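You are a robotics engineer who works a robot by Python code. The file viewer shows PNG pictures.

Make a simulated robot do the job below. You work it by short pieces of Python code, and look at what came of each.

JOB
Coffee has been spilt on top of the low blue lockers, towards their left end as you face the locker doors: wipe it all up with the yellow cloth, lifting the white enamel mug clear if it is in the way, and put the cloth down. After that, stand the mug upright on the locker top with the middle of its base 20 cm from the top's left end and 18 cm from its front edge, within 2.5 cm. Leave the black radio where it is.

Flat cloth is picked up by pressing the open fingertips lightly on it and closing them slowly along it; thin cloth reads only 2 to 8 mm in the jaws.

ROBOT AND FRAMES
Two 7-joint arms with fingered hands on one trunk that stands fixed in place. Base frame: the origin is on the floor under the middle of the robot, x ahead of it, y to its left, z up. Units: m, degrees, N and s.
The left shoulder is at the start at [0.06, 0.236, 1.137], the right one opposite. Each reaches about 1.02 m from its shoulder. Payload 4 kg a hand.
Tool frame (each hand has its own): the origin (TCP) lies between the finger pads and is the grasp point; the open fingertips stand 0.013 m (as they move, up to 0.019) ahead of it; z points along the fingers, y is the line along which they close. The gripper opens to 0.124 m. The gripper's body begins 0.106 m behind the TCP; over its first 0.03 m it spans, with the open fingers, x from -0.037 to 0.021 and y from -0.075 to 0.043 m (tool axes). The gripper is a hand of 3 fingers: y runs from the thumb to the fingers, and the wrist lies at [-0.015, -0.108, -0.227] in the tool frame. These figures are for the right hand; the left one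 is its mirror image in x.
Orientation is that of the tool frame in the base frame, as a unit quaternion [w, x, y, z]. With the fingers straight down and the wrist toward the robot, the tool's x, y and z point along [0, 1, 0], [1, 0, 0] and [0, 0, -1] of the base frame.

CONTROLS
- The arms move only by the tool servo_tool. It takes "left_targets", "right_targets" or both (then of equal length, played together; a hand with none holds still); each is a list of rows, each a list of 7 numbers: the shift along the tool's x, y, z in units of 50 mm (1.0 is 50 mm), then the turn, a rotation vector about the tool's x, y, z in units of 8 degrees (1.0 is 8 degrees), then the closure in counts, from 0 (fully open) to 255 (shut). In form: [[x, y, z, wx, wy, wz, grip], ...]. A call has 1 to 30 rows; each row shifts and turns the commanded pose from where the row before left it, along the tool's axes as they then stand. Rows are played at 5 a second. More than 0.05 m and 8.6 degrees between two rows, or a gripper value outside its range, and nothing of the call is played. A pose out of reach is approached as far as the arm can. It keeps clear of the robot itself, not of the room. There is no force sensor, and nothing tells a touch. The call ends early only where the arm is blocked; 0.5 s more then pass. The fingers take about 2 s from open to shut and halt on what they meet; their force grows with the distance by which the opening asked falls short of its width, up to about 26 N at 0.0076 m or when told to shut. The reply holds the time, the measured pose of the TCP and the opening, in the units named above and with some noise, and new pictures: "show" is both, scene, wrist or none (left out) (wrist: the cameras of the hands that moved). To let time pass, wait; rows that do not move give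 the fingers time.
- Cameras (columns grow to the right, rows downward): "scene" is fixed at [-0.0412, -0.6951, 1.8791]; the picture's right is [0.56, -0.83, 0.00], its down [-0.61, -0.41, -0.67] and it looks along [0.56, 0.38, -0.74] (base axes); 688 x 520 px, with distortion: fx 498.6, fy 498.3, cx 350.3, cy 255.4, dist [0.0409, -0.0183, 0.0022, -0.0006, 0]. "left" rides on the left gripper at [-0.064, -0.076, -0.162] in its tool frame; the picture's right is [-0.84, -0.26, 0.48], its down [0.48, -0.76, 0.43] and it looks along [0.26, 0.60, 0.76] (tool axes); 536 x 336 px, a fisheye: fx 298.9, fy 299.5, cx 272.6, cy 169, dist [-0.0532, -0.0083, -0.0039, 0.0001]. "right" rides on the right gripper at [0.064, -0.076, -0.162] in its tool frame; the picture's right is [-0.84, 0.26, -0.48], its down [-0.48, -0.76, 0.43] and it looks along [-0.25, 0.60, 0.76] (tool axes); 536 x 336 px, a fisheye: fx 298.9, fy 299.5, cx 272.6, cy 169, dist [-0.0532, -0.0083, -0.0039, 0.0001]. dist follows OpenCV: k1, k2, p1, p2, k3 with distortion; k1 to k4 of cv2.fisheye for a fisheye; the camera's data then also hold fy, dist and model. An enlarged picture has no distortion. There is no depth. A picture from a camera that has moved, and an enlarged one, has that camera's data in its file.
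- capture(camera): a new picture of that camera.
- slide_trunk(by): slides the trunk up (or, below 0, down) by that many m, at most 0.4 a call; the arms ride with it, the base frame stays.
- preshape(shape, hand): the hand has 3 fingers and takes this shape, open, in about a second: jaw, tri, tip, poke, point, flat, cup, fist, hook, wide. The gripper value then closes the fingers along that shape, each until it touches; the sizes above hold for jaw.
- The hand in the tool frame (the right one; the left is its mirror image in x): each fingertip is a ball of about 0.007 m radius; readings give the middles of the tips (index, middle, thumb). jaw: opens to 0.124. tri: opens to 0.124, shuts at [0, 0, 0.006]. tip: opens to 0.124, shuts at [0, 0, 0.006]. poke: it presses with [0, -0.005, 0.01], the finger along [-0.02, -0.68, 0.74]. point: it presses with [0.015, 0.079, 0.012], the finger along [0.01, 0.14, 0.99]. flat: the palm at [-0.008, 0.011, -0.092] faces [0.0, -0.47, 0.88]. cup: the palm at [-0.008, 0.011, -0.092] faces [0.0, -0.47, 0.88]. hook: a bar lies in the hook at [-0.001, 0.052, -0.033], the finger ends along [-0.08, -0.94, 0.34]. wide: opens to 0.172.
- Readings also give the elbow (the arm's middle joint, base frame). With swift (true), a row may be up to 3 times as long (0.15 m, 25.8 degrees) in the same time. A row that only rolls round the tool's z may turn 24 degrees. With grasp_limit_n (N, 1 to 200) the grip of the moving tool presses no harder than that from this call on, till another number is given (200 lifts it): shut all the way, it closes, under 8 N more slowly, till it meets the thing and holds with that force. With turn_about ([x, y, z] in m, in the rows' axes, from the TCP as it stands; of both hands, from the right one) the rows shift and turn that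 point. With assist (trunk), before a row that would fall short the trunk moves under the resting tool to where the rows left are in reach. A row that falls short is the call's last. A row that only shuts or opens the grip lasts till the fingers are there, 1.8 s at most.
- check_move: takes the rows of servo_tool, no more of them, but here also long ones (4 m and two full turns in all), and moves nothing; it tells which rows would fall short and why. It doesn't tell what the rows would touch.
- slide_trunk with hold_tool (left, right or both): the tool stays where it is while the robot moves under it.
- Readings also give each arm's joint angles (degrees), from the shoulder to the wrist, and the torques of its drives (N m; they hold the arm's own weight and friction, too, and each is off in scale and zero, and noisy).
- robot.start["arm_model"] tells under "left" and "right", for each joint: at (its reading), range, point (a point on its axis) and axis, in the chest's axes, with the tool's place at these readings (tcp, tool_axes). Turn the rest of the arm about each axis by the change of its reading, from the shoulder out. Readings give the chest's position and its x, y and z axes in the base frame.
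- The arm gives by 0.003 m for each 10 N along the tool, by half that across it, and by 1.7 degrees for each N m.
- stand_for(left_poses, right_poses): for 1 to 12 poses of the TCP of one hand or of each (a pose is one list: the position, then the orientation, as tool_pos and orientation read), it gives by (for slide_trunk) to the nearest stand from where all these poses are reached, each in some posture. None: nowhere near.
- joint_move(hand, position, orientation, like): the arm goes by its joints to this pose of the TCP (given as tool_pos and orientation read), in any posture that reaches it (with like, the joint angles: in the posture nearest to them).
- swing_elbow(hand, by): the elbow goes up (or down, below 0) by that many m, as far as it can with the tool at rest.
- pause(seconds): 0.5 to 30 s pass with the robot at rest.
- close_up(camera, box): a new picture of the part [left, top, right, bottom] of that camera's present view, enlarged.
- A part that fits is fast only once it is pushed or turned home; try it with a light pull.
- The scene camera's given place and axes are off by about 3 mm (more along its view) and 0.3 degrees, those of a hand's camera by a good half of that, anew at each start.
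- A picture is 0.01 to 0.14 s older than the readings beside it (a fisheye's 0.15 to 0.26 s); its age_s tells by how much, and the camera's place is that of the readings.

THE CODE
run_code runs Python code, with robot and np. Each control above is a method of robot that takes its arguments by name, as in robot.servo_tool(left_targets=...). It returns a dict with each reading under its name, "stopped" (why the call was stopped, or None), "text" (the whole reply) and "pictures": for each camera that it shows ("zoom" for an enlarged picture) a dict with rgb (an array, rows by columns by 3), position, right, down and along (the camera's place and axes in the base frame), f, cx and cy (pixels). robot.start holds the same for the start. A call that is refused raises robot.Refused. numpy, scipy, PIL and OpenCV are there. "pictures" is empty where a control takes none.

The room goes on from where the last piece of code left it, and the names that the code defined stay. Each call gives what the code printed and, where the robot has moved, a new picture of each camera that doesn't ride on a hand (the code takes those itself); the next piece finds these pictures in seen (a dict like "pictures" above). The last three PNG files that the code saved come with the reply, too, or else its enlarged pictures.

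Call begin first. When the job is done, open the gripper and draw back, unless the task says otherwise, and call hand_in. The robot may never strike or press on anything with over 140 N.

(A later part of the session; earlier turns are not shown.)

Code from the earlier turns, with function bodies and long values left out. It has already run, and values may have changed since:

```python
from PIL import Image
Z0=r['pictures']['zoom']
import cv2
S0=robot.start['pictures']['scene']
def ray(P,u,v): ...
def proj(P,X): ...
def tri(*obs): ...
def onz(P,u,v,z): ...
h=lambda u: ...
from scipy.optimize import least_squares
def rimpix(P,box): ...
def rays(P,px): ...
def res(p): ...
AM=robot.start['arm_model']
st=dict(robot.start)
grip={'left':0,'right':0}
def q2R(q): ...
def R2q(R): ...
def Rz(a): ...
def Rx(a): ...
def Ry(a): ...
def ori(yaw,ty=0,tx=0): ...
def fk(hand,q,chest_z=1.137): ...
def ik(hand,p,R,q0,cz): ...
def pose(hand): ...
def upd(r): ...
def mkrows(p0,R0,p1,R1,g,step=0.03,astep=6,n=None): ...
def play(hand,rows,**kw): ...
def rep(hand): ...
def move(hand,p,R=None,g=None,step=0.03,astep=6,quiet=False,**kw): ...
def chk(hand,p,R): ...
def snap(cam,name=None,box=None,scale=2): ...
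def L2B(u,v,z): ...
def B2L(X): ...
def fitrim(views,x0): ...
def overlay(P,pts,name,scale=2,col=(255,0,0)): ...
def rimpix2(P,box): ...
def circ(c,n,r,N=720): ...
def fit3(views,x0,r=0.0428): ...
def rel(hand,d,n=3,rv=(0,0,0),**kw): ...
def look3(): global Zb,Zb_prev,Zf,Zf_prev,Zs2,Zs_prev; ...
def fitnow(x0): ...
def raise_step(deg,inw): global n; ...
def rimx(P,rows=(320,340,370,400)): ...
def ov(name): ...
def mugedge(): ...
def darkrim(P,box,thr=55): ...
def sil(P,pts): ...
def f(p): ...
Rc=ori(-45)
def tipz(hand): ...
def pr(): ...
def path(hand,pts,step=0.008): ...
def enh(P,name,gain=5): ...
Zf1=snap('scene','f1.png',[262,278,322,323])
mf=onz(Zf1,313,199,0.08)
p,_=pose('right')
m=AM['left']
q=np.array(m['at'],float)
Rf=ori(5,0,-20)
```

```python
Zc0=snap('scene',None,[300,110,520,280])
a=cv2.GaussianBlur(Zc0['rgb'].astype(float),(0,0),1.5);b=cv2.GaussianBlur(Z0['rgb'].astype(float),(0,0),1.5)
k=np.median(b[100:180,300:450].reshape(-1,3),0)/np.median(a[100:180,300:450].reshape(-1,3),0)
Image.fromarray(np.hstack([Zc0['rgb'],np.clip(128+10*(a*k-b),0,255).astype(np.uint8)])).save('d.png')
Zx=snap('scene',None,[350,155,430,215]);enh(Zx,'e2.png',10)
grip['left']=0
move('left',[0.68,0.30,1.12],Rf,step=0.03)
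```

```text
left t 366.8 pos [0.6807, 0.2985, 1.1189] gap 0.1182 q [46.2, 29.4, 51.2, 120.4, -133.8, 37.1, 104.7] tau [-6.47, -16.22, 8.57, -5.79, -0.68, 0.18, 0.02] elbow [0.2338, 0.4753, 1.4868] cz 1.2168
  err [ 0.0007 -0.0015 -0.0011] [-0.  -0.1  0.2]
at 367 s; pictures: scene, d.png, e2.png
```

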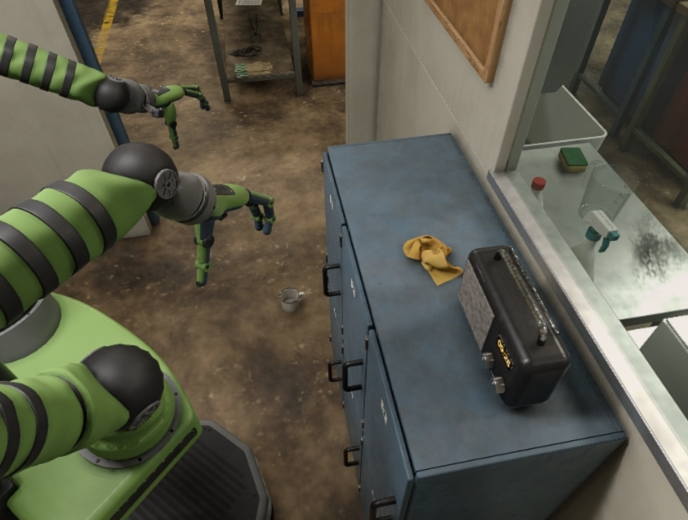

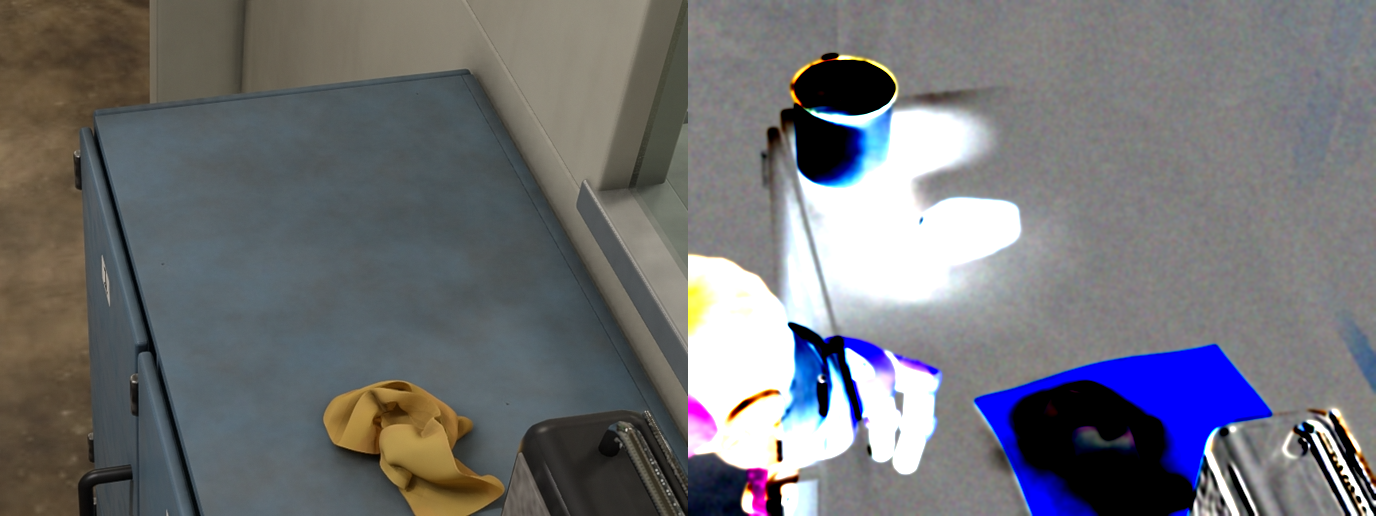

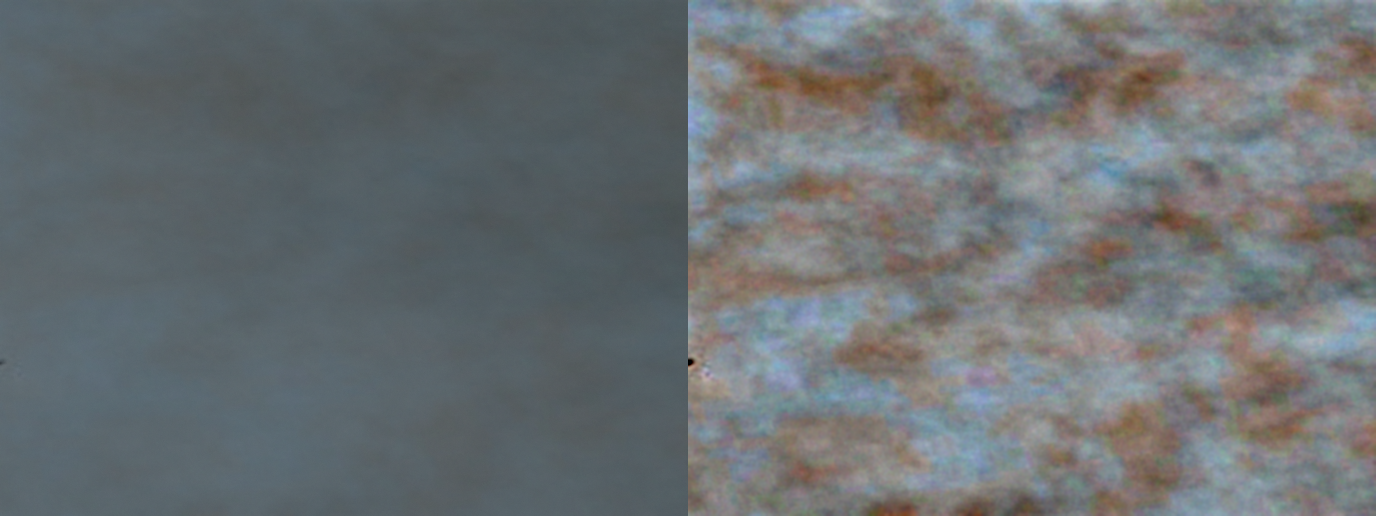

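```python
upd(robot.slide_trunk(by=-0.3));rep('left');print(st['trunk travel left (down, up)'],st['stopped'])
snap('scene','s1.png',scale=1)
upd(robot.slide_trunk(by=st['trunk travel left (down, up)'][0]));rep('left');rep('right');print(st['trunk travel left (down, up)'],st['stopped'])
snap('left','l.png');
```

```text
left t 371.0 pos [0.6813, 0.2995, 0.8212] gap 0.1182 q [46.2, 29.6, 51.1, 120.4, -134.0, 37.2, 104.8] tau [-5.95, -16.42, 8.25, -5.22, -0.69, 0.22, 0.14] elbow [0.2322, 0.4778, 1.1863] cz 0.9193
[-0.28, 0.31] None
left t 374.9 pos [0.68, 0.2995, 0.5402] gap 0.1182 q [46.1, 29.4, 51.0, 120.4, -133.9, 37.1, 104.8] tau [-6.45, -16.23, 8.43, -5.56, -0.7, 0.21, 0.09] elbow [0.2329, 0.4772, 0.9102] cz 0.6385
right t 374.9 pos [0.2976, -0.2525, 0.7185] gap 0.1223 q [5.3, -42.9, 16.5, 140.3, -15.1, 47.3, 10.3] tau [1.92, 4.75, 1.12, -8.5, -0.03, -0.85, 0.03] elbow [-0.1841, -0.3117, 0.948] cz 0.6385
[0.0, 0.59] None
at 375 s; pictures: scene, s1.png, l.png
```

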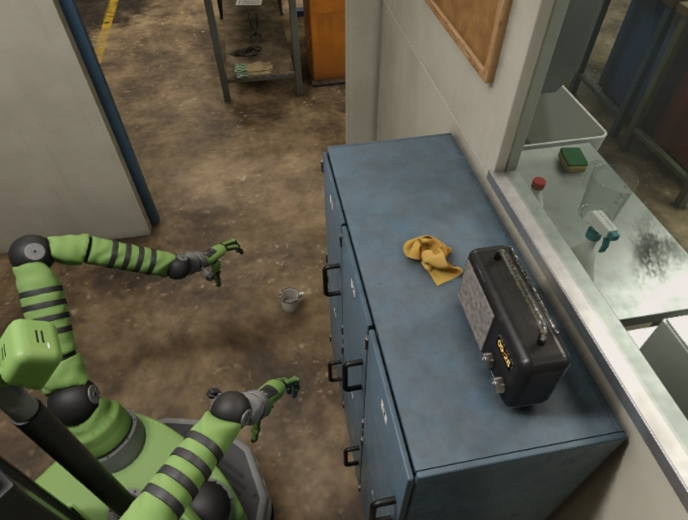

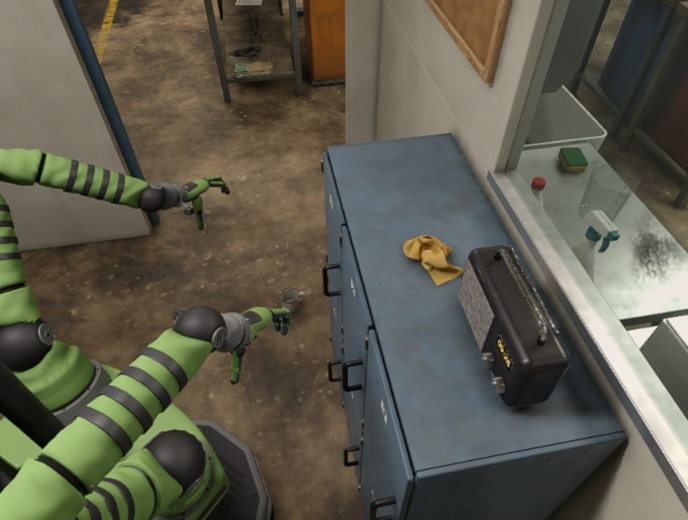

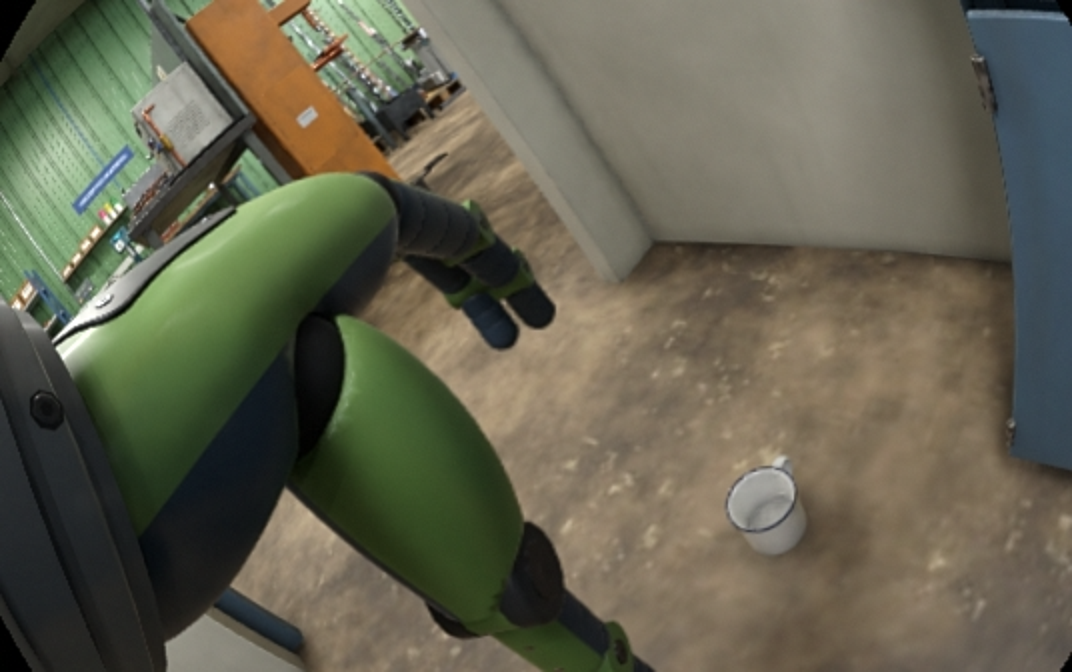

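```python
Zk=snap('left','k.png',[350,220,415,285])
pk=rimpix2(Zk,[0,0,536,536]);print(len(pk))
def fitz(P,px,z):
    d=rays(P,px);X=P['position']+d*((z-P['position'][2])/d[:,2])[:,None]
    return least_squares(lambda p:np.hypot(X[:,0]-p[0],X[:,1]-p[1])-p[2],[X[:,0].mean(),X[:,1].mean(),0.04],loss='soft_l1',f_scale=0.002).x
if len(pk)>50: print(fitz(Zk,pk[::3],0.079))
print(onz(Zk,*proj(Zk,mf)[0],0.08),proj(Zk,mf))
az=np.degrees(np.arctan2(mf[1]-0.236,mf[0]-0.06));e_=np.array([np.cos(np.radians(az)),np.sin(np.radians(az)),0]);print(az)
qL=np.array(st['left_joint angles'])
for al in (15,20,25):
  for zf in (0.068,0.06):
    R=ori(az+3,0,-al);F=np.array([mf[0],mf[1],zf])-0.022*e_
    p=F-R@np.array([0,0.069,0.005]);w=p+R@np.array([0.015,-0.108,-0.227])
    print(al,zf,p,'wrist dist',np.linalg.norm(w-[0.06,0.236,0.6385]).round(4),'thumb z',(p+R@np.array([0,-0.069,0.002]))[2].round(3),*ik('left',p,R,qL,0.6385))
R=ori(az+3,0,-20);F=np.array([mf[0],mf[1],0.06])-0.022*e_
chk('left',F-R@np.array([0,0.069,0.005]),R)
```

```text
2832
[0.9575 0.3053 0.0428]
[0.9601 0.3171 0.08  ] [[189.3525 224.5379]]
5.15107073020839
15 0.068 [0.871  0.3055 0.055 ] wrist dist 0.7595 thumb z 0.035 [  26.  105.   35.   32. -154.   17.   96.] 0.0
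15 0.06 [0.871  0.3055 0.047 ] wrist dist 0.7636 thumb z 0.027 [  26.  107.   35.   28. -153.   15.   95.] 0.0
20 0.068 [0.8724 0.3057 0.0491] wrist dist 0.7581 thumb z 0.024 [   9.  105.  -25.   33. -164.   16.  171.] 0.03
20 0.06 [0.8724 0.3057 0.0411] wrist dist 0.7625 thumb z 0.016 [  10.  107.  -26.   29. -164.   15.  172.] 0.024
25 0.068 [0.8743 0.306  0.0434] wrist dist 0.7598 thumb z 0.012 [  10.  108.  -26.   31. -164.   23.  172.] 0.04
25 0.06 [0.8743 0.306  0.0354] wrist dist 0.7644 thumb z 0.004 [  11.  110.  -26.   27. -164.   21.  172.] 0.033
left hand would fall short: row 8, 9, 10, 11, 12 (row 8: joint 5 at its end (1 is at the shoulder); short by 0.038 m and 0.0 degrees; another posture of the arm reaches the last pose; with assist the robot looks for a place from which the rows are in reach)
left fingertips at the last pose, as now bent (base frame): [[0.94, 0.308, 0.06], [0.938, 0.325, 0.06], [0.81, 0.298, 0.015]]
at 375 s; pictures: scene, k.png
```

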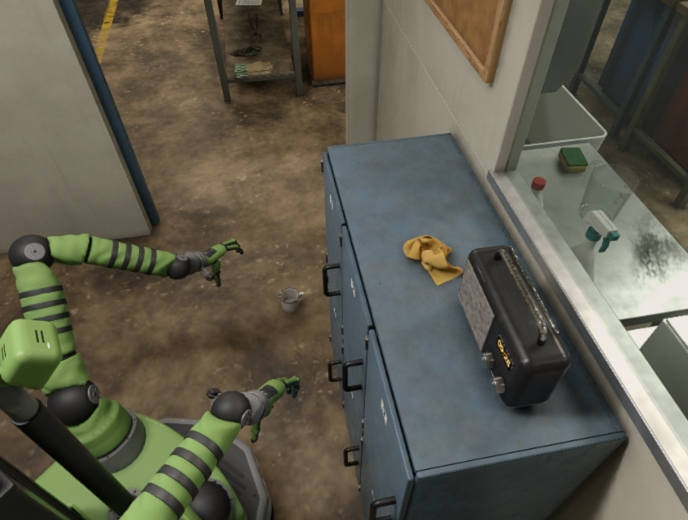

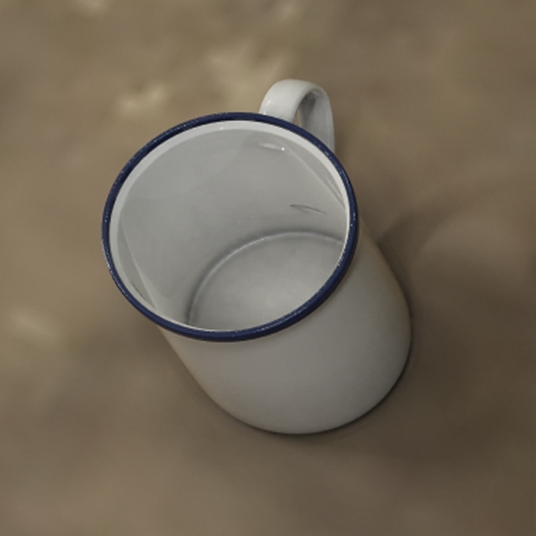

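```python
mf=np.array([0.9575,0.3053,0.079])
az=np.degrees(np.arctan2(mf[1]-0.236,mf[0]-0.06));e_=np.array([np.cos(np.radians(az)),np.sin(np.radians(az)),0])
Rh=ori(az+2,0,-15)
tipv=np.array([0,0.069,0.005])
p_hook=np.array([mf[0],mf[1],0.058])-0.020*e_-Rh@tipv
p_pre=p_hook+np.array([-0.08,0,0.15])
print(p_hook,p_pre)
rng=np.random.default_rng(0);lo,hi=np.array(AM['left']['range']).T
sol=[]
for i in range(40):
    q0=rng.uniform(lo*0.7,hi*0.7);q0[3]=40
    q,e=ik('left',p_hook,Rh,q0,0.6385)
    if e<0.002: sol.append((np.min(np.minimum(q-lo,hi-q)[[0,1,2,4,5,6]]),q,fk('left',q,0.6385)[2][3]))
for s_ in sorted(sol,key=lambda s:s[1][2]): print(s_)
```

```text
[0.87   0.2962 0.045 ] [0.79   0.2962 0.195 ]
(np.float64(2.0), array([  1., 116., -78.,  29., -25., -12.,  87.]), array([0.4124, 0.2157, 0.4531]))
(np.float64(4.0), array([   2.,  114.,  -71.,   28.,  156.,   11., -102.]), array([0.4158, 0.2232, 0.4591]))
(np.float64(7.0), array([  3., 111., -59.,  29., -20., -10.,  62.]), array([0.421 , 0.2303, 0.4693]))
(np.float64(7.0), array([  4., 111., -55.,  29., -18., -10.,  56.]), array([0.4193, 0.234 , 0.4657]))
(np.float64(8.0), array([  4., 110., -55.,  29., -18., -10.,  55.]), array([0.4221, 0.2364, 0.4716]))
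(np.float64(8.0), array([  4., 110., -53.,  29., -17.,  -9.,  52.]), array([0.4218, 0.2352, 0.4709]))
(np.float64(8.0), array([  4., 110., -52.,  29., -16.,  -9.,  51.]), array([0.4216, 0.2346, 0.4706]))
(np.float64(10.0), array([  6., 108., -42.,  29., -10.,  -9.,  34.]), array([0.4237, 0.2453, 0.4753]))
(np.float64(10.0), array([  6., 108., -41.,  29.,  -9.,  -9.,  31.]), array([0.4236, 0.2446, 0.4751]))
(np.float64(11.0), array([  7., 107., -37.,  29.,  -6.,  -9.,  25.]), array([0.4247, 0.2505, 0.478 ]))
(np.float64(11.0), array([  8., 107., -35.,  29.,  -5.,  -8.,  21.]), array([0.4234, 0.2551, 0.4755]))
(np.float64(11.0), array([  8., 107., -32.,  29.,  -2.,  -8.,  15.]), array([0.4233, 0.2531, 0.4751]))
(np.float64(12.0), array([  8., 106., -32.,  29.,  -1.,  -8.,  14.]), array([0.4258, 0.2557, 0.4811]))
(np.float64(12.0), array([  9., 106., -28.,  29.,   1.,  -8.,   8.]), array([0.4245, 0.259 , 0.4785]))
(np.float64(12.0), array([ 10., 106., -27.,  29.,   3.,  -8.,   5.]), array([0.4231, 0.2643, 0.4762]))
(np.float64(12.0), array([ 10., 106., -26.,  29.,   3.,  -8.,   3.]), array([0.4231, 0.2636, 0.4761]))
(np.float64(13.0), array([ 11., 105., -20.,  29.,   8.,  -9.,  -8.]), array([0.4244, 0.2681, 0.4798]))
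(np.float64(14.0), array([ 14., 104., -10.,  29.,  15.,  -9., -26.]), array([0.4229, 0.282 , 0.4798]))
(np.float64(14.0), array([ 14., 104.,  -8.,  29.,  16.,  -9., -29.]), array([0.4232, 0.2807, 0.4801]))
(np.float64(14.0), array([ 17., 104.,   2.,  29.,  21., -10., -45.]), array([0.4195, 0.2922, 0.4755]))
(np.float64(14.0), array([ 19., 104.,   9.,  29.,  23., -11., -54.]), array([0.4172, 0.2999, 0.4732]))
(np.float64(14.0), array([ 19., 104.,  10.,  29.,  24., -11., -56.]), array([0.4174, 0.2993, 0.4735]))
(np.float64(14.0), array([ 19., 104.,  11.,  29.,  24., -11., -57.]), array([0.4177, 0.2988, 0.4738]))
(np.float64(13.0), array([ 22., 105.,  19.,  29.,  25., -12., -67.]), array([0.4113, 0.3091, 0.4645]))
(np.float64(12.0), array([ 23., 106.,  25.,  29.,  26., -13., -75.]), array([0.4086, 0.3091, 0.4592]))
(np.float64(12.0), array([ 25., 106.,  31.,  29.,  26., -14., -81.]), array([0.4058, 0.3182, 0.4578]))
(np.float64(10.0), array([  25.,  106.,   31.,   29., -154.,   14.,   99.]), array([0.4058, 0.3182, 0.4578]))
(np.float64(12.0), array([ 25., 106.,  31.,  29.,  26., -14., -81.]), array([0.4058, 0.3182, 0.4578]))
(np.float64(10.0), array([ 27., 108.,  43.,  29.,  25., -15., -93.]), array([0.4005, 0.3197, 0.4485]))
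(np.float64(8.0), array([  29.,  110.,   53.,   28., -156.,   16.,   77.]), array([0.3942, 0.3225, 0.4389]))
(np.float64(7.0), array([  29.,  111.,   55.,   29.,   23.,  -16., -104.]), array([0.3925, 0.3189, 0.4346]))
(np.float64(7.0), array([  30.,  111.,   58.,   29.,   23.,  -17., -107.]), array([0.391 , 0.3243, 0.4343]))
(np.float64(6.0), array([  30.,  112.,   62.,   28., -158.,   17.,   70.]), array([0.3899, 0.3208, 0.4312]))
(np.float64(6.0), array([  30.,  112.,   62.,   29.,   22.,  -17., -111.]), array([0.3899, 0.3208, 0.4312]))
(np.float64(1.0), array([  32.,  117.,   82.,   29.,   17.,  -19., -127.]), array([0.3783, 0.3166, 0.4121]))
at 375 s; pictures: none, as the robot has not moved
```

```python
pA=np.array([0.72,0.30,0.40])
qA,e=ik('left',pA,Rh,np.array([40,60,45,95,45,-30,-80.]),0.6385);print(qA,e)
r=upd(robot.joint_move(hand='left',position=[float(x) for x in pA],orientation=R2q(Rh),like=[float(x) for x in qA]));print(r['stopped']);rep('left')
def chkpath(hand,poses):
    p0,R0=pose(hand);rows=[]
    for p,R in poses:
        rows+=mkrows(p0,R0,np.array(p,float),R,grip[hand],0.045,8);p0,R0=np.array(p,float),R
    print(len(rows),robot.check_move(**{hand+'_targets':rows})['text'])
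chkpath('left',[(p_pre,Rh),(p_hook+[0,0,0.05],Rh),(p_hook,Rh),(p_hook-0.28*e_,Rh)])
```

```text
[ 43.  50.  45. 110.  38. -43. -78.] 0.0
None
left t 380.1 pos [0.7209, 0.2981, 0.4004] gap 0.1182 q [39.4, 47.6, 40.2, 110.8, 37.6, -40.8, -73.9] tau [-7.9, -20.52, 9.7, -3.66, -0.52, -0.39, -0.03] elbow [0.3182, 0.4894, 0.8098] cz 0.6377
17 every row is in reach
left fingertips at the last pose, as now bent (base frame): [[0.659, 0.276, 0.057], [0.657, 0.293, 0.057], [0.525, 0.269, 0.024]]
at 380 s; pictures: scene
```

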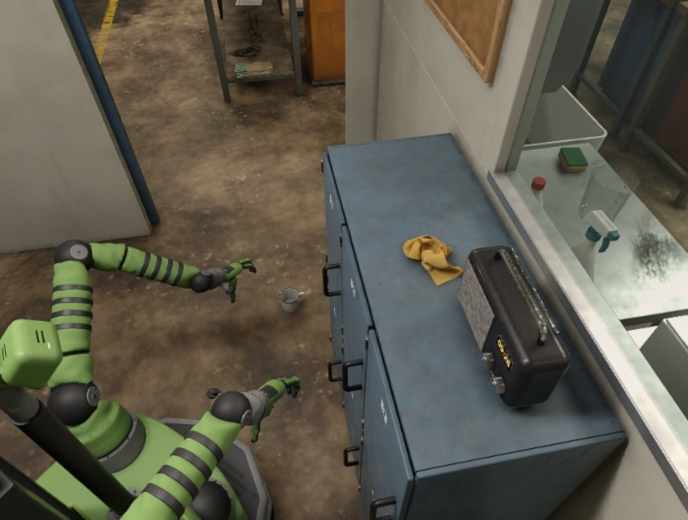

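```python
move('left',p_pre,Rh,step=0.02)
upd(robot.pause(seconds=0.5))
c0=proj(snap('left'),mf)[0];print(c0)
Zk=snap('left','k.png',[int(c0[0]-55),int(c0[1]-55),int(c0[0]+55),min(336,int(c0[1]+55))])
pk=rimpix2(Zk,[0,0,536,536]);print(len(pk),fitz(Zk,pk[::3],0.079))
```

```text
left t 382.8 pos [0.7887, 0.2986, 0.1931] gap 0.1182 q [37.2, 76.6, 34.3, 84.8, 19.5, -38.2, -71.6] tau [-9.21, -22.0, 10.15, -1.99, -0.58, -0.31, 0.05] elbow [0.3882, 0.463, 0.6193] cz 0.6378
  err [-0.0013  0.0024 -0.0019] [-0.  0. -0.]
[315.1645 171.5255]
3803 [0.9589 0.3027 0.0428]
at 383 s; pictures: scene, k.png
```

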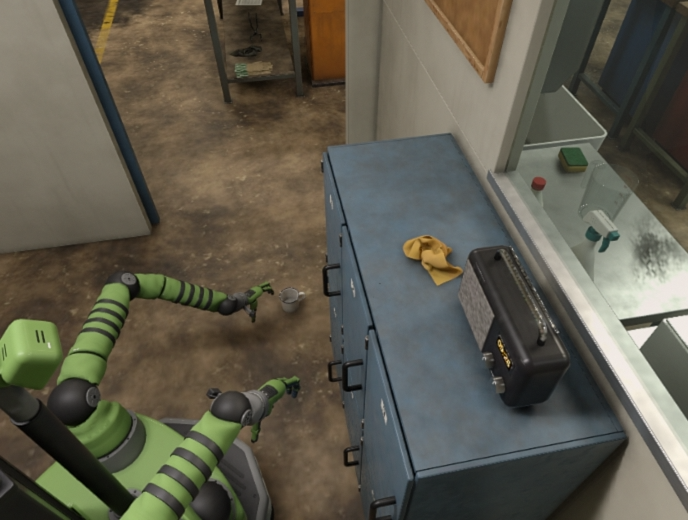

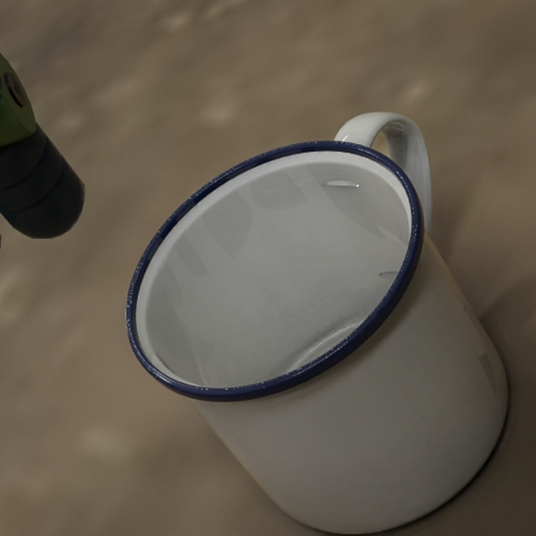

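```python
mf=np.array([0.959,0.303,0.079])
def hookp(back,z): return np.array([mf[0],mf[1],z])-back*e_-Rh@tipv
C=circ(mf,np.array([0,0,1.]),0.0428,60)
chkpath('left',[(hookp(0.013,0.105),Rh),(hookp(0.014,0.068),Rh),(hookp(0.024,0.056),Rh)])
move('left',hookp(0.04,0.14),Rh,step=0.012,quiet=True)
move('left',hookp(0.013,0.10),Rh,step=0.006)
P=ov('a1.png')
p,R=pose('left');print([(p+R@np.array(t))-mf for t in st['left_fingertips']])
```

```text
6 every row is in reach
left fingertips at the last pose, as now bent (base frame): [[0.937, 0.293, 0.057], [0.935, 0.31, 0.057], [0.803, 0.286, 0.024]]
left t 388.3 pos [0.8771, 0.2938, 0.0864] gap 0.1182 q [25.6, 97.8, 29.3, 41.6, 26.5, -18.9, -78.5] tau [-9.9, -23.8, 6.36, -3.71, -0.33, -0.1, 0.03] elbow [0.4177, 0.3448, 0.5008] cz 0.638
  err [-0.0014 -0.0006 -0.0006] [-0.  0. -0.]
[array([-0.0139, -0.0092,  0.0202]), array([-0.0149,  0.0072,  0.0209]), array([-0.1478, -0.0174, -0.0125])]
at 389 s; pictures: scene, a1.png
```

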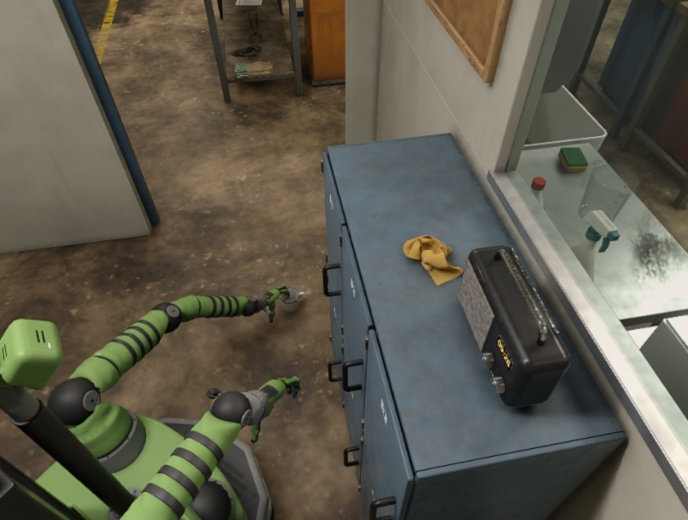

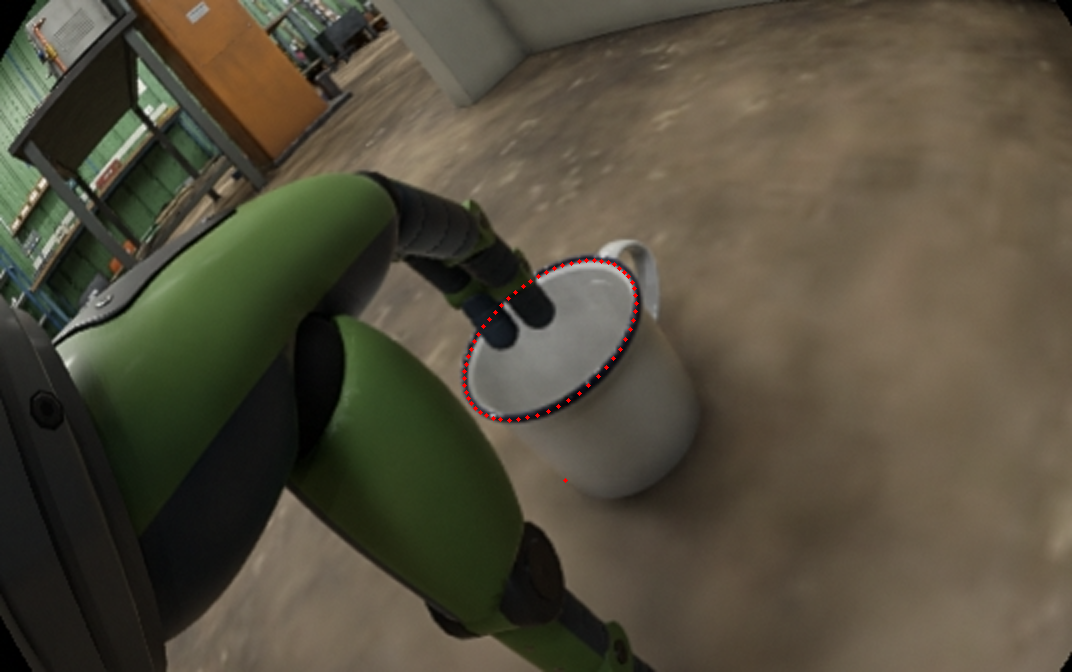

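```python
move('left',hookp(0.014,0.068),Rh,step=0.005,quiet=True)
move('left',hookp(0.022,0.056),Rh,step=0.004)
P=ov('a1.png')
def hookpose(back,z,tx,yaw=None):
    R=ori(az+2 if yaw is None else yaw,0,tx);return np.array([mf[0],mf[1],z])-back*e_-R@tipv,R
move('left',*hookpose(0.047,0.053,-8),step=0.003,astep=1)
P=ov('a2.png');snap('scene','a3.png',[240,265,330,333]);
```

```text
left t 391.8 pos [0.8703, 0.2944, 0.0433] gap 0.1182 q [24.3, 105.4, 29.0, 30.1, 24.0, -14.1, -77.1] tau [-9.33, -23.19, 5.27, -3.91, -0.27, -0.33, 0.1] elbow [0.4111, 0.316, 0.4598] cz 0.638
  err [0.0008 0.0007 0.0003] [-0.   0.   0.1]
left t 395.1 pos [0.843, 0.2913, 0.0485] gap 0.1183 q [23.7, 98.7, 21.8, 40.5, 45.0, -16.5, -88.6] tau [-9.34, -24.23, 5.91, -4.12, -0.17, -0.03, 0.07] elbow [0.4231, 0.3347, 0.4971] cz 0.6381
  err [-0.0005 -0.0004  0.0002] [ 0.1 -0.   0.3]
at 396 s; pictures: scene, a1.png, a2.png, a3.png
```

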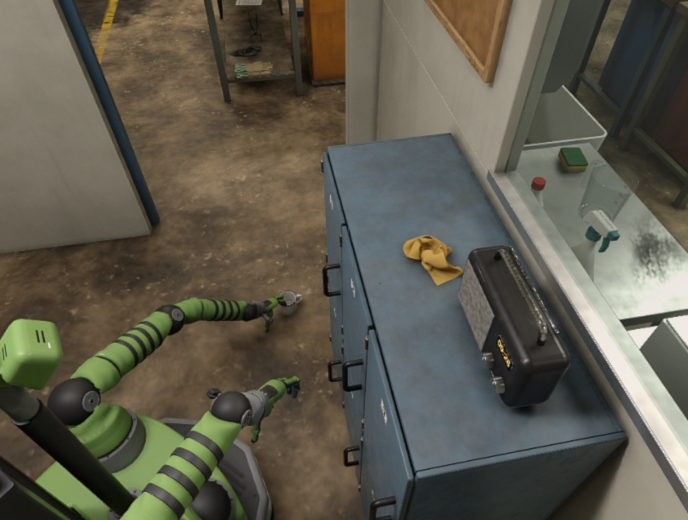

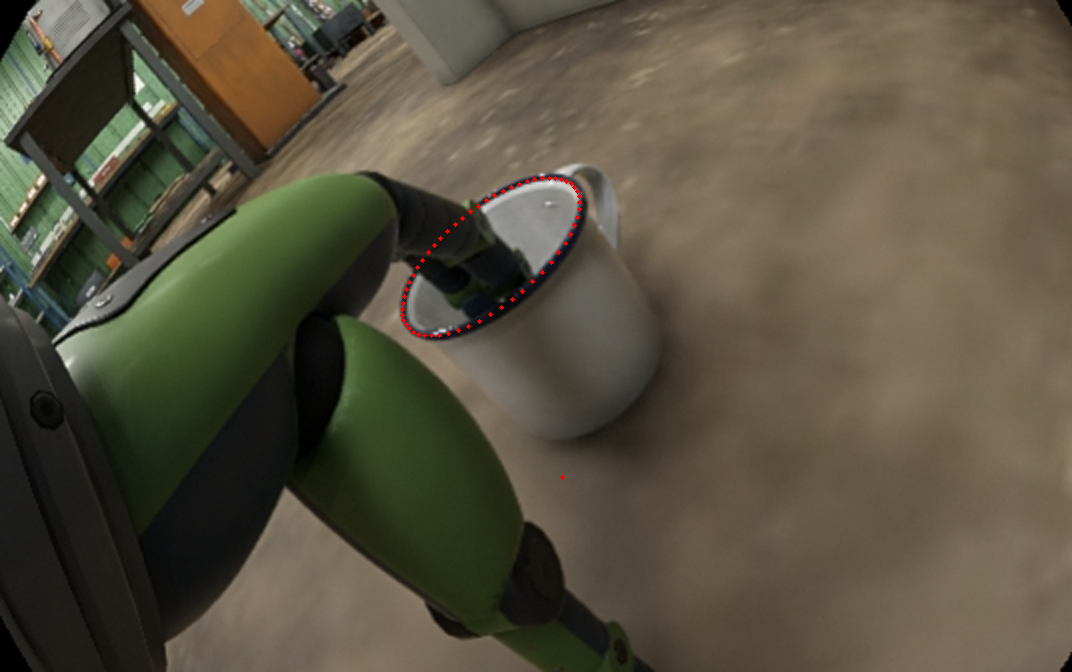

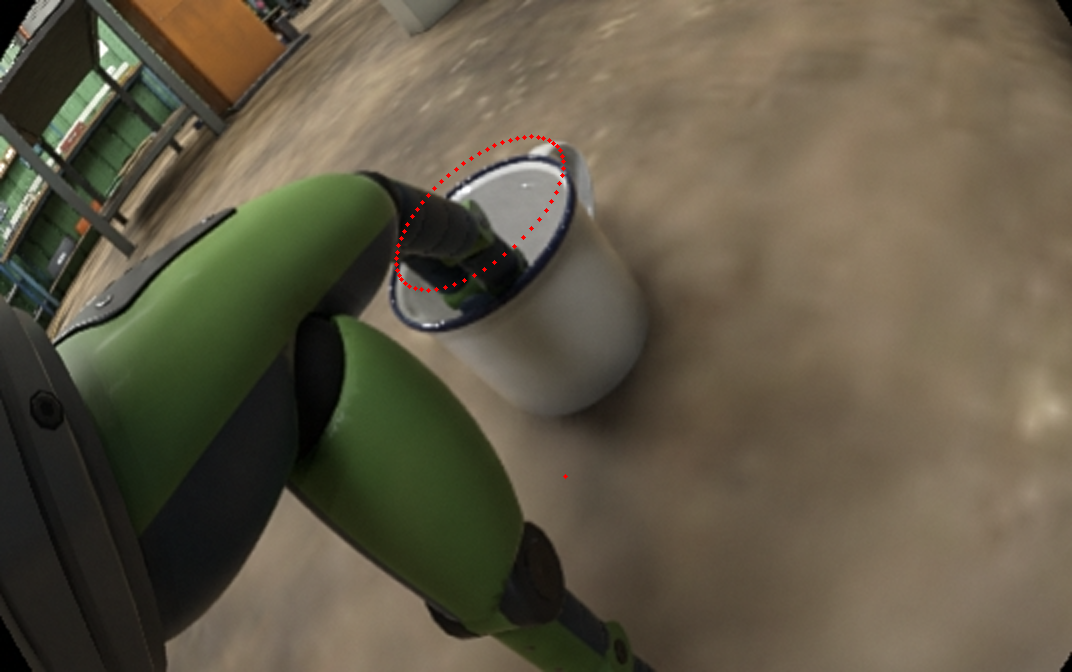

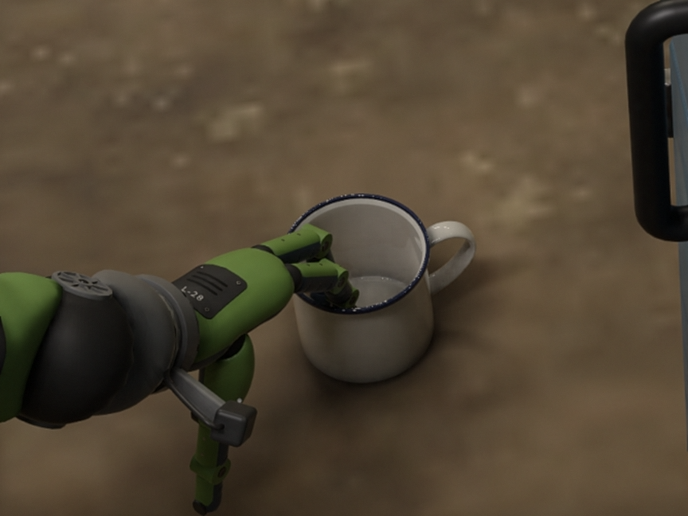

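```python
chkpath('left',[hookpose(0.06,0.044,-5),hookpose(0.10,0.038,0)])
move('left',*hookpose(0.06,0.044,-5),step=0.003,astep=1,quiet=True)
move('left',*hookpose(0.10,0.038,0),step=0.004,astep=1)
P=ov('a2.png');snap('scene','a3.png',[230,270,320,338]);
```

```text
2 every row is in reach
left fingertips at the last pose, as now bent (base frame): [[0.86, 0.287, 0.038], [0.858, 0.304, 0.038], [0.722, 0.28, 0.041]]
left t 399.4 pos [0.7915, 0.2873, 0.0431] gap 0.1239 q [23.8, 92.2, 16.8, 52.8, 57.5, -18.5, -94.2] tau [-9.05, -24.24, 6.4, -3.91, -0.15, -0.05, 0.01] elbow [0.427, 0.3575, 0.5348] cz 0.6364
  err [ 0.0008 -0.0003  0.0001] [-0.2  0.2 -0.1]
at 400 s; pictures: scene, a2.png, a3.png
```

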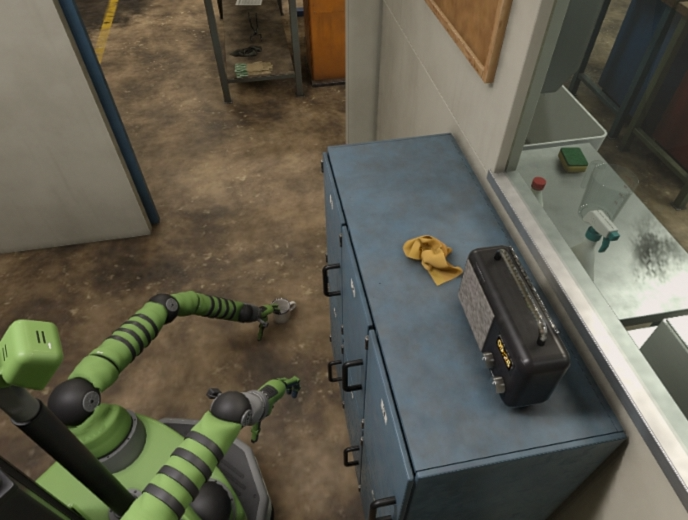

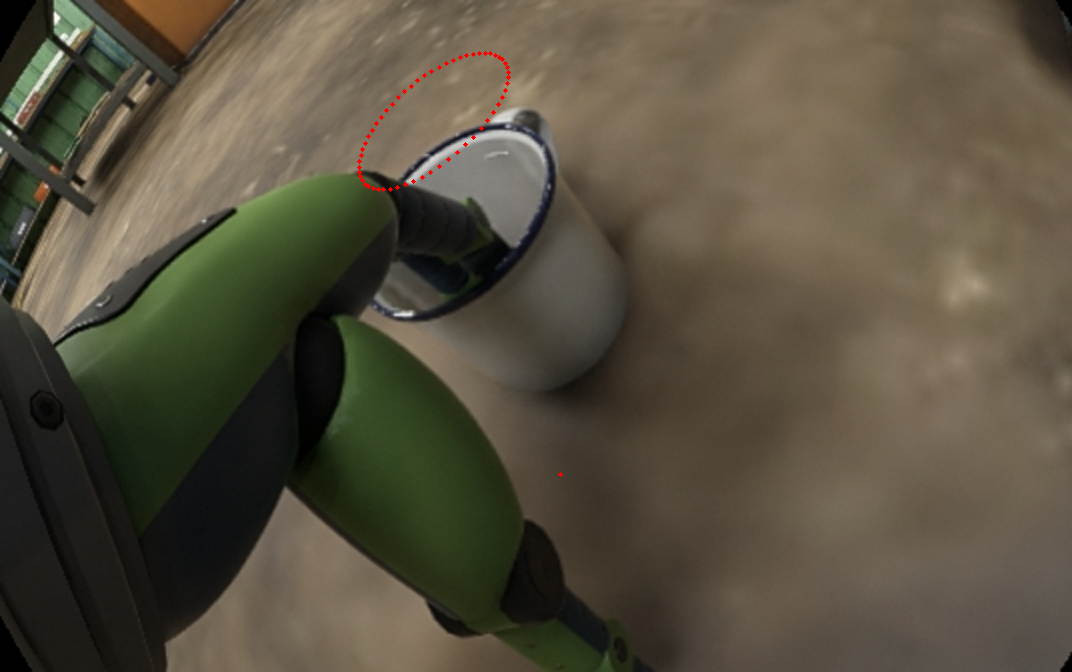

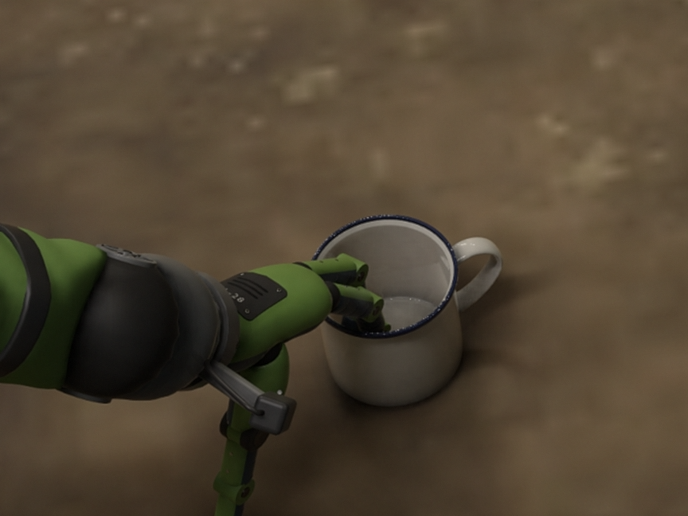

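```python
qR=np.array(st['right_joint angles'])
for xy in [(0.70,0.18),(0.66,0.17),(0.63,0.15)]:
    y=np.degrees(np.arctan2(xy[1]+0.236,xy[0]-0.06))
    print(xy,round(y),*ik('right',np.array([*xy,0.055]),ori(y-10),np.array([-30,90,-10,50,-30,20,30.]),0.638))
def tippose(xy,z,yaw,tx=0):
    R=ori(yaw,0,tx);return np.array([xy[0],xy[1],z])-R@tipv,R
wp=[tippose((0.80,0.275),0.036,15),tippose((0.71,0.22),0.036,22),tippose((0.625,0.155),0.036,22)]
chkpath('left',wp)
move('left',*wp[0],step=0.005,astep=1,quiet=True)
move('left',*wp[1],step=0.006,astep=1)
P=ov('a2.png');snap('scene','a3.png',[220,300,320,375]);
```

```text
(0.7, 0.18) 33 [-33. 110. -26.  42. -24.   4.  41.] 0.0
(0.66, 0.17) 34 [ -14.  103.   14.   58. -126.   24.  100.] 0.0
(0.63, 0.15) 34 [-43. 104. -32.  68.  -7. -13.  34.] 0.0
8 every row is in reach
left fingertips at the last pose, as now bent (base frame): [[0.628, 0.147, 0.038], [0.621, 0.163, 0.037], [0.496, 0.102, 0.04]]
left t 407.5 pos [0.6448, 0.1942, 0.0407] gap 0.1237 q [29.2, 90.0, 26.0, 88.2, 31.2, -56.2, -57.2] tau [-8.31, -19.17, 8.73, -0.26, -0.35, -0.33, 0.09] elbow [0.4154, 0.3904, 0.5386] cz 0.6355
  err [-0.0012  0.     -0.0003] [ 0.3 -0.2 -0.1]
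at 408 s; pictures: scene, a2.png, a3.png
```

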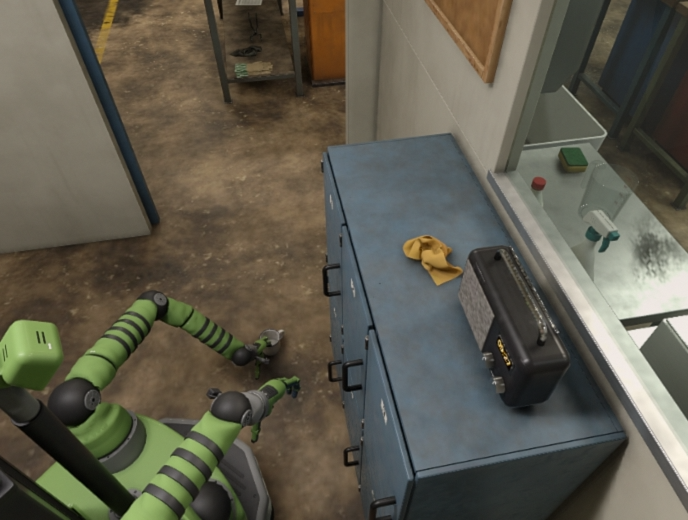

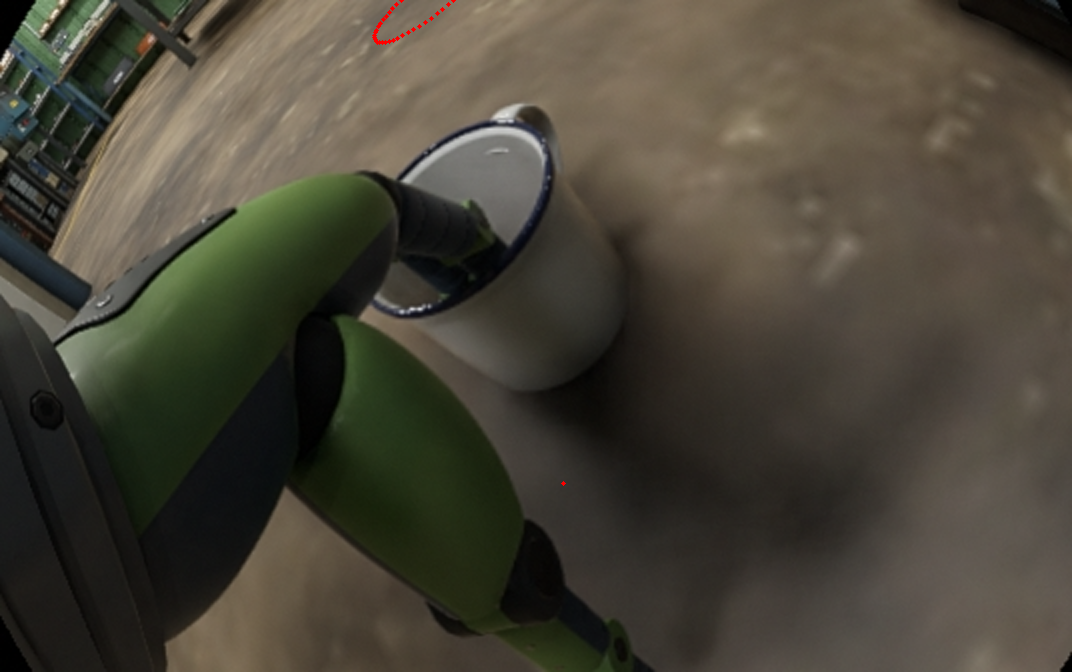

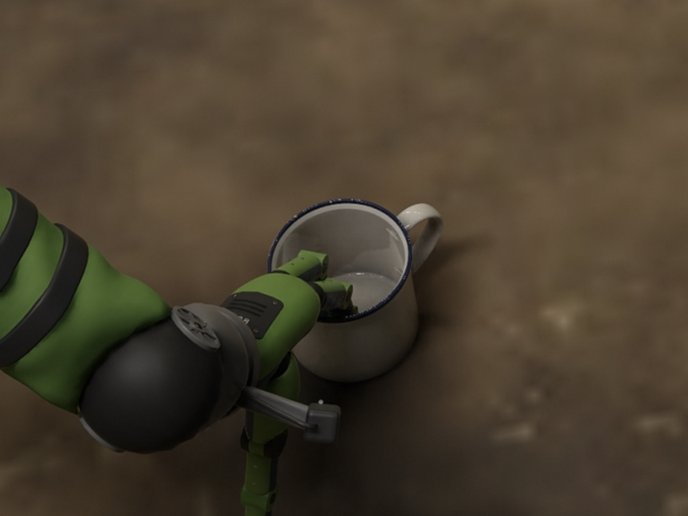

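```python
wp=[tippose((0.62,0.175),0.036,0),tippose((0.64,0.183),0.040,0),tippose((0.64,0.183),0.16,0)]
chkpath('left',wp)
move('left',*wp[0],step=0.005,astep=1.5,quiet=True)
move('left',*wp[1],step=0.004,quiet=True)
P=ov('a1.png')
move('left',*wp[2],step=0.008)
P=ov('a2.png')
```

```text
7 every row is in reach
left fingertips at the last pose, as now bent (base frame): [[0.64, 0.175, 0.162], [0.641, 0.192, 0.161], [0.502, 0.183, 0.164]]
left t 417.8 pos [0.5697, 0.1835, 0.1627] gap 0.1238 q [30.7, 70.2, 24.9, 116.4, 24.7, -51.8, -61.3] tau [-8.14, -19.13, 8.71, 0.7, -0.44, -0.28, -0.03] elbow [0.4022, 0.4427, 0.6645] cz 0.6355
  err [-0.0013  0.0005 -0.0023] [ 0.3  0.2 -0.1]
at 418 s; pictures: scene, a1.png, a2.png
```

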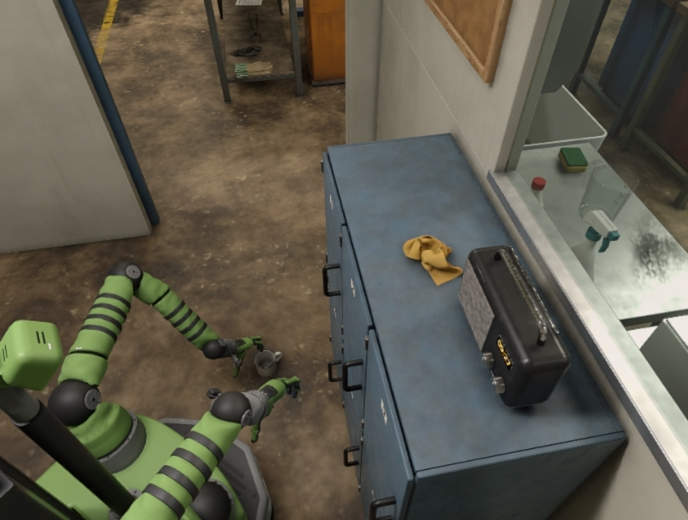

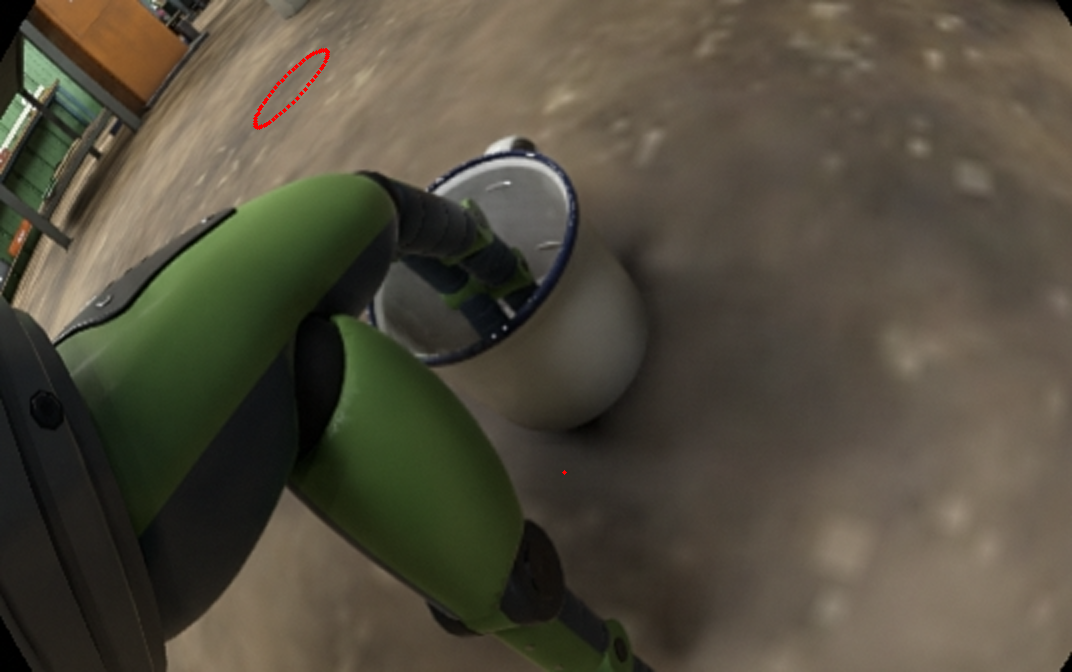

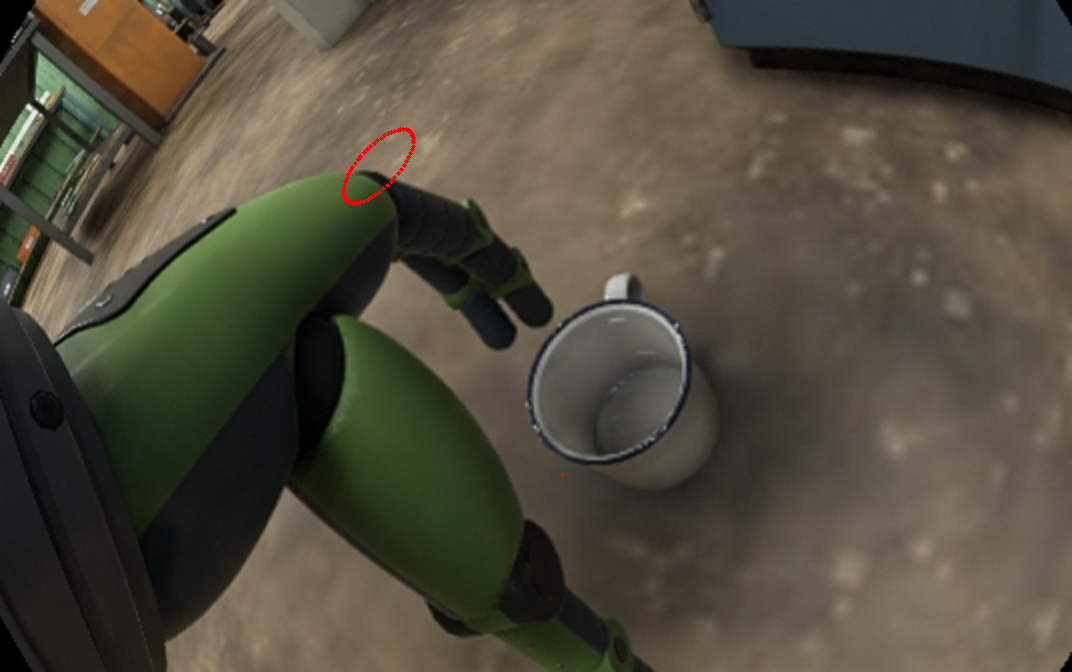

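```python
Zk=snap('left','k.png',[250,125,375,250])
pk=rimpix2(Zk,[0,0,536,536]);f_=fitz(Zk,pk[::3],0.079);print(len(pk),f_)
mf=np.array([f_[0],f_[1],0.079])
H=onz(P,h(623),h(276),0.066);print('handle az',np.degrees(np.arctan2(H[1]-mf[1],H[0]-mf[0])))
chkpath('left',[([0.57,0.25,0.30],ori(0)),([0.55,0.56,0.42],ori(0))])
move('left',[0.57,0.25,0.30],ori(0),step=0.03,quiet=True)
move('left',[0.55,0.56,0.42],ori(0),step=0.03)
for y in (25,35,50):
    Rr=ori(y)
    chkpath('right',[([0.48,-0.02,0.55],ori(y)),([mf[0],mf[1],0.25],Rr),([mf[0],mf[1],0.055],Rr)])
```

```text
4338 [0.6462 0.1801 0.0431]
handle az -24.988193004721126
12 every row is in reach
left fingertips at the last pose, as now bent (base frame): [[0.618, 0.554, 0.415], [0.618, 0.571, 0.415], [0.479, 0.561, 0.417]]
left t 422.9 pos [0.5487, 0.5606, 0.4204] gap 0.1238 q [50.8, 24.2, 14.0, 108.8, 29.2, 8.9, -73.8] tau [-5.77, -19.75, 5.57, -6.4, 0.19, -0.15, -0.01] elbow [0.1902, 0.4934, 0.9125] cz 0.6375
  err [-0.0013  0.0006  0.0004] [-0.2  0.4  0.2]
22 every row is in reach
right fingertips at the last pose, as now bent (base frame): [[0.708, 0.216, 0.05], [0.715, 0.201, 0.05], [0.586, 0.151, 0.053]]
22 every row is in reach
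right fingertips at the last pose, as now bent (base frame): [[0.701, 0.227, 0.05], [0.711, 0.213, 0.05], [0.592, 0.141, 0.053]]
22 every row is in reach
right fingertips at the last pose, as now bent (base frame): [[0.687, 0.238, 0.05], [0.7, 0.228, 0.05], [0.605, 0.128, 0.053]]
at 423 s; pictures: scene, k.png
```

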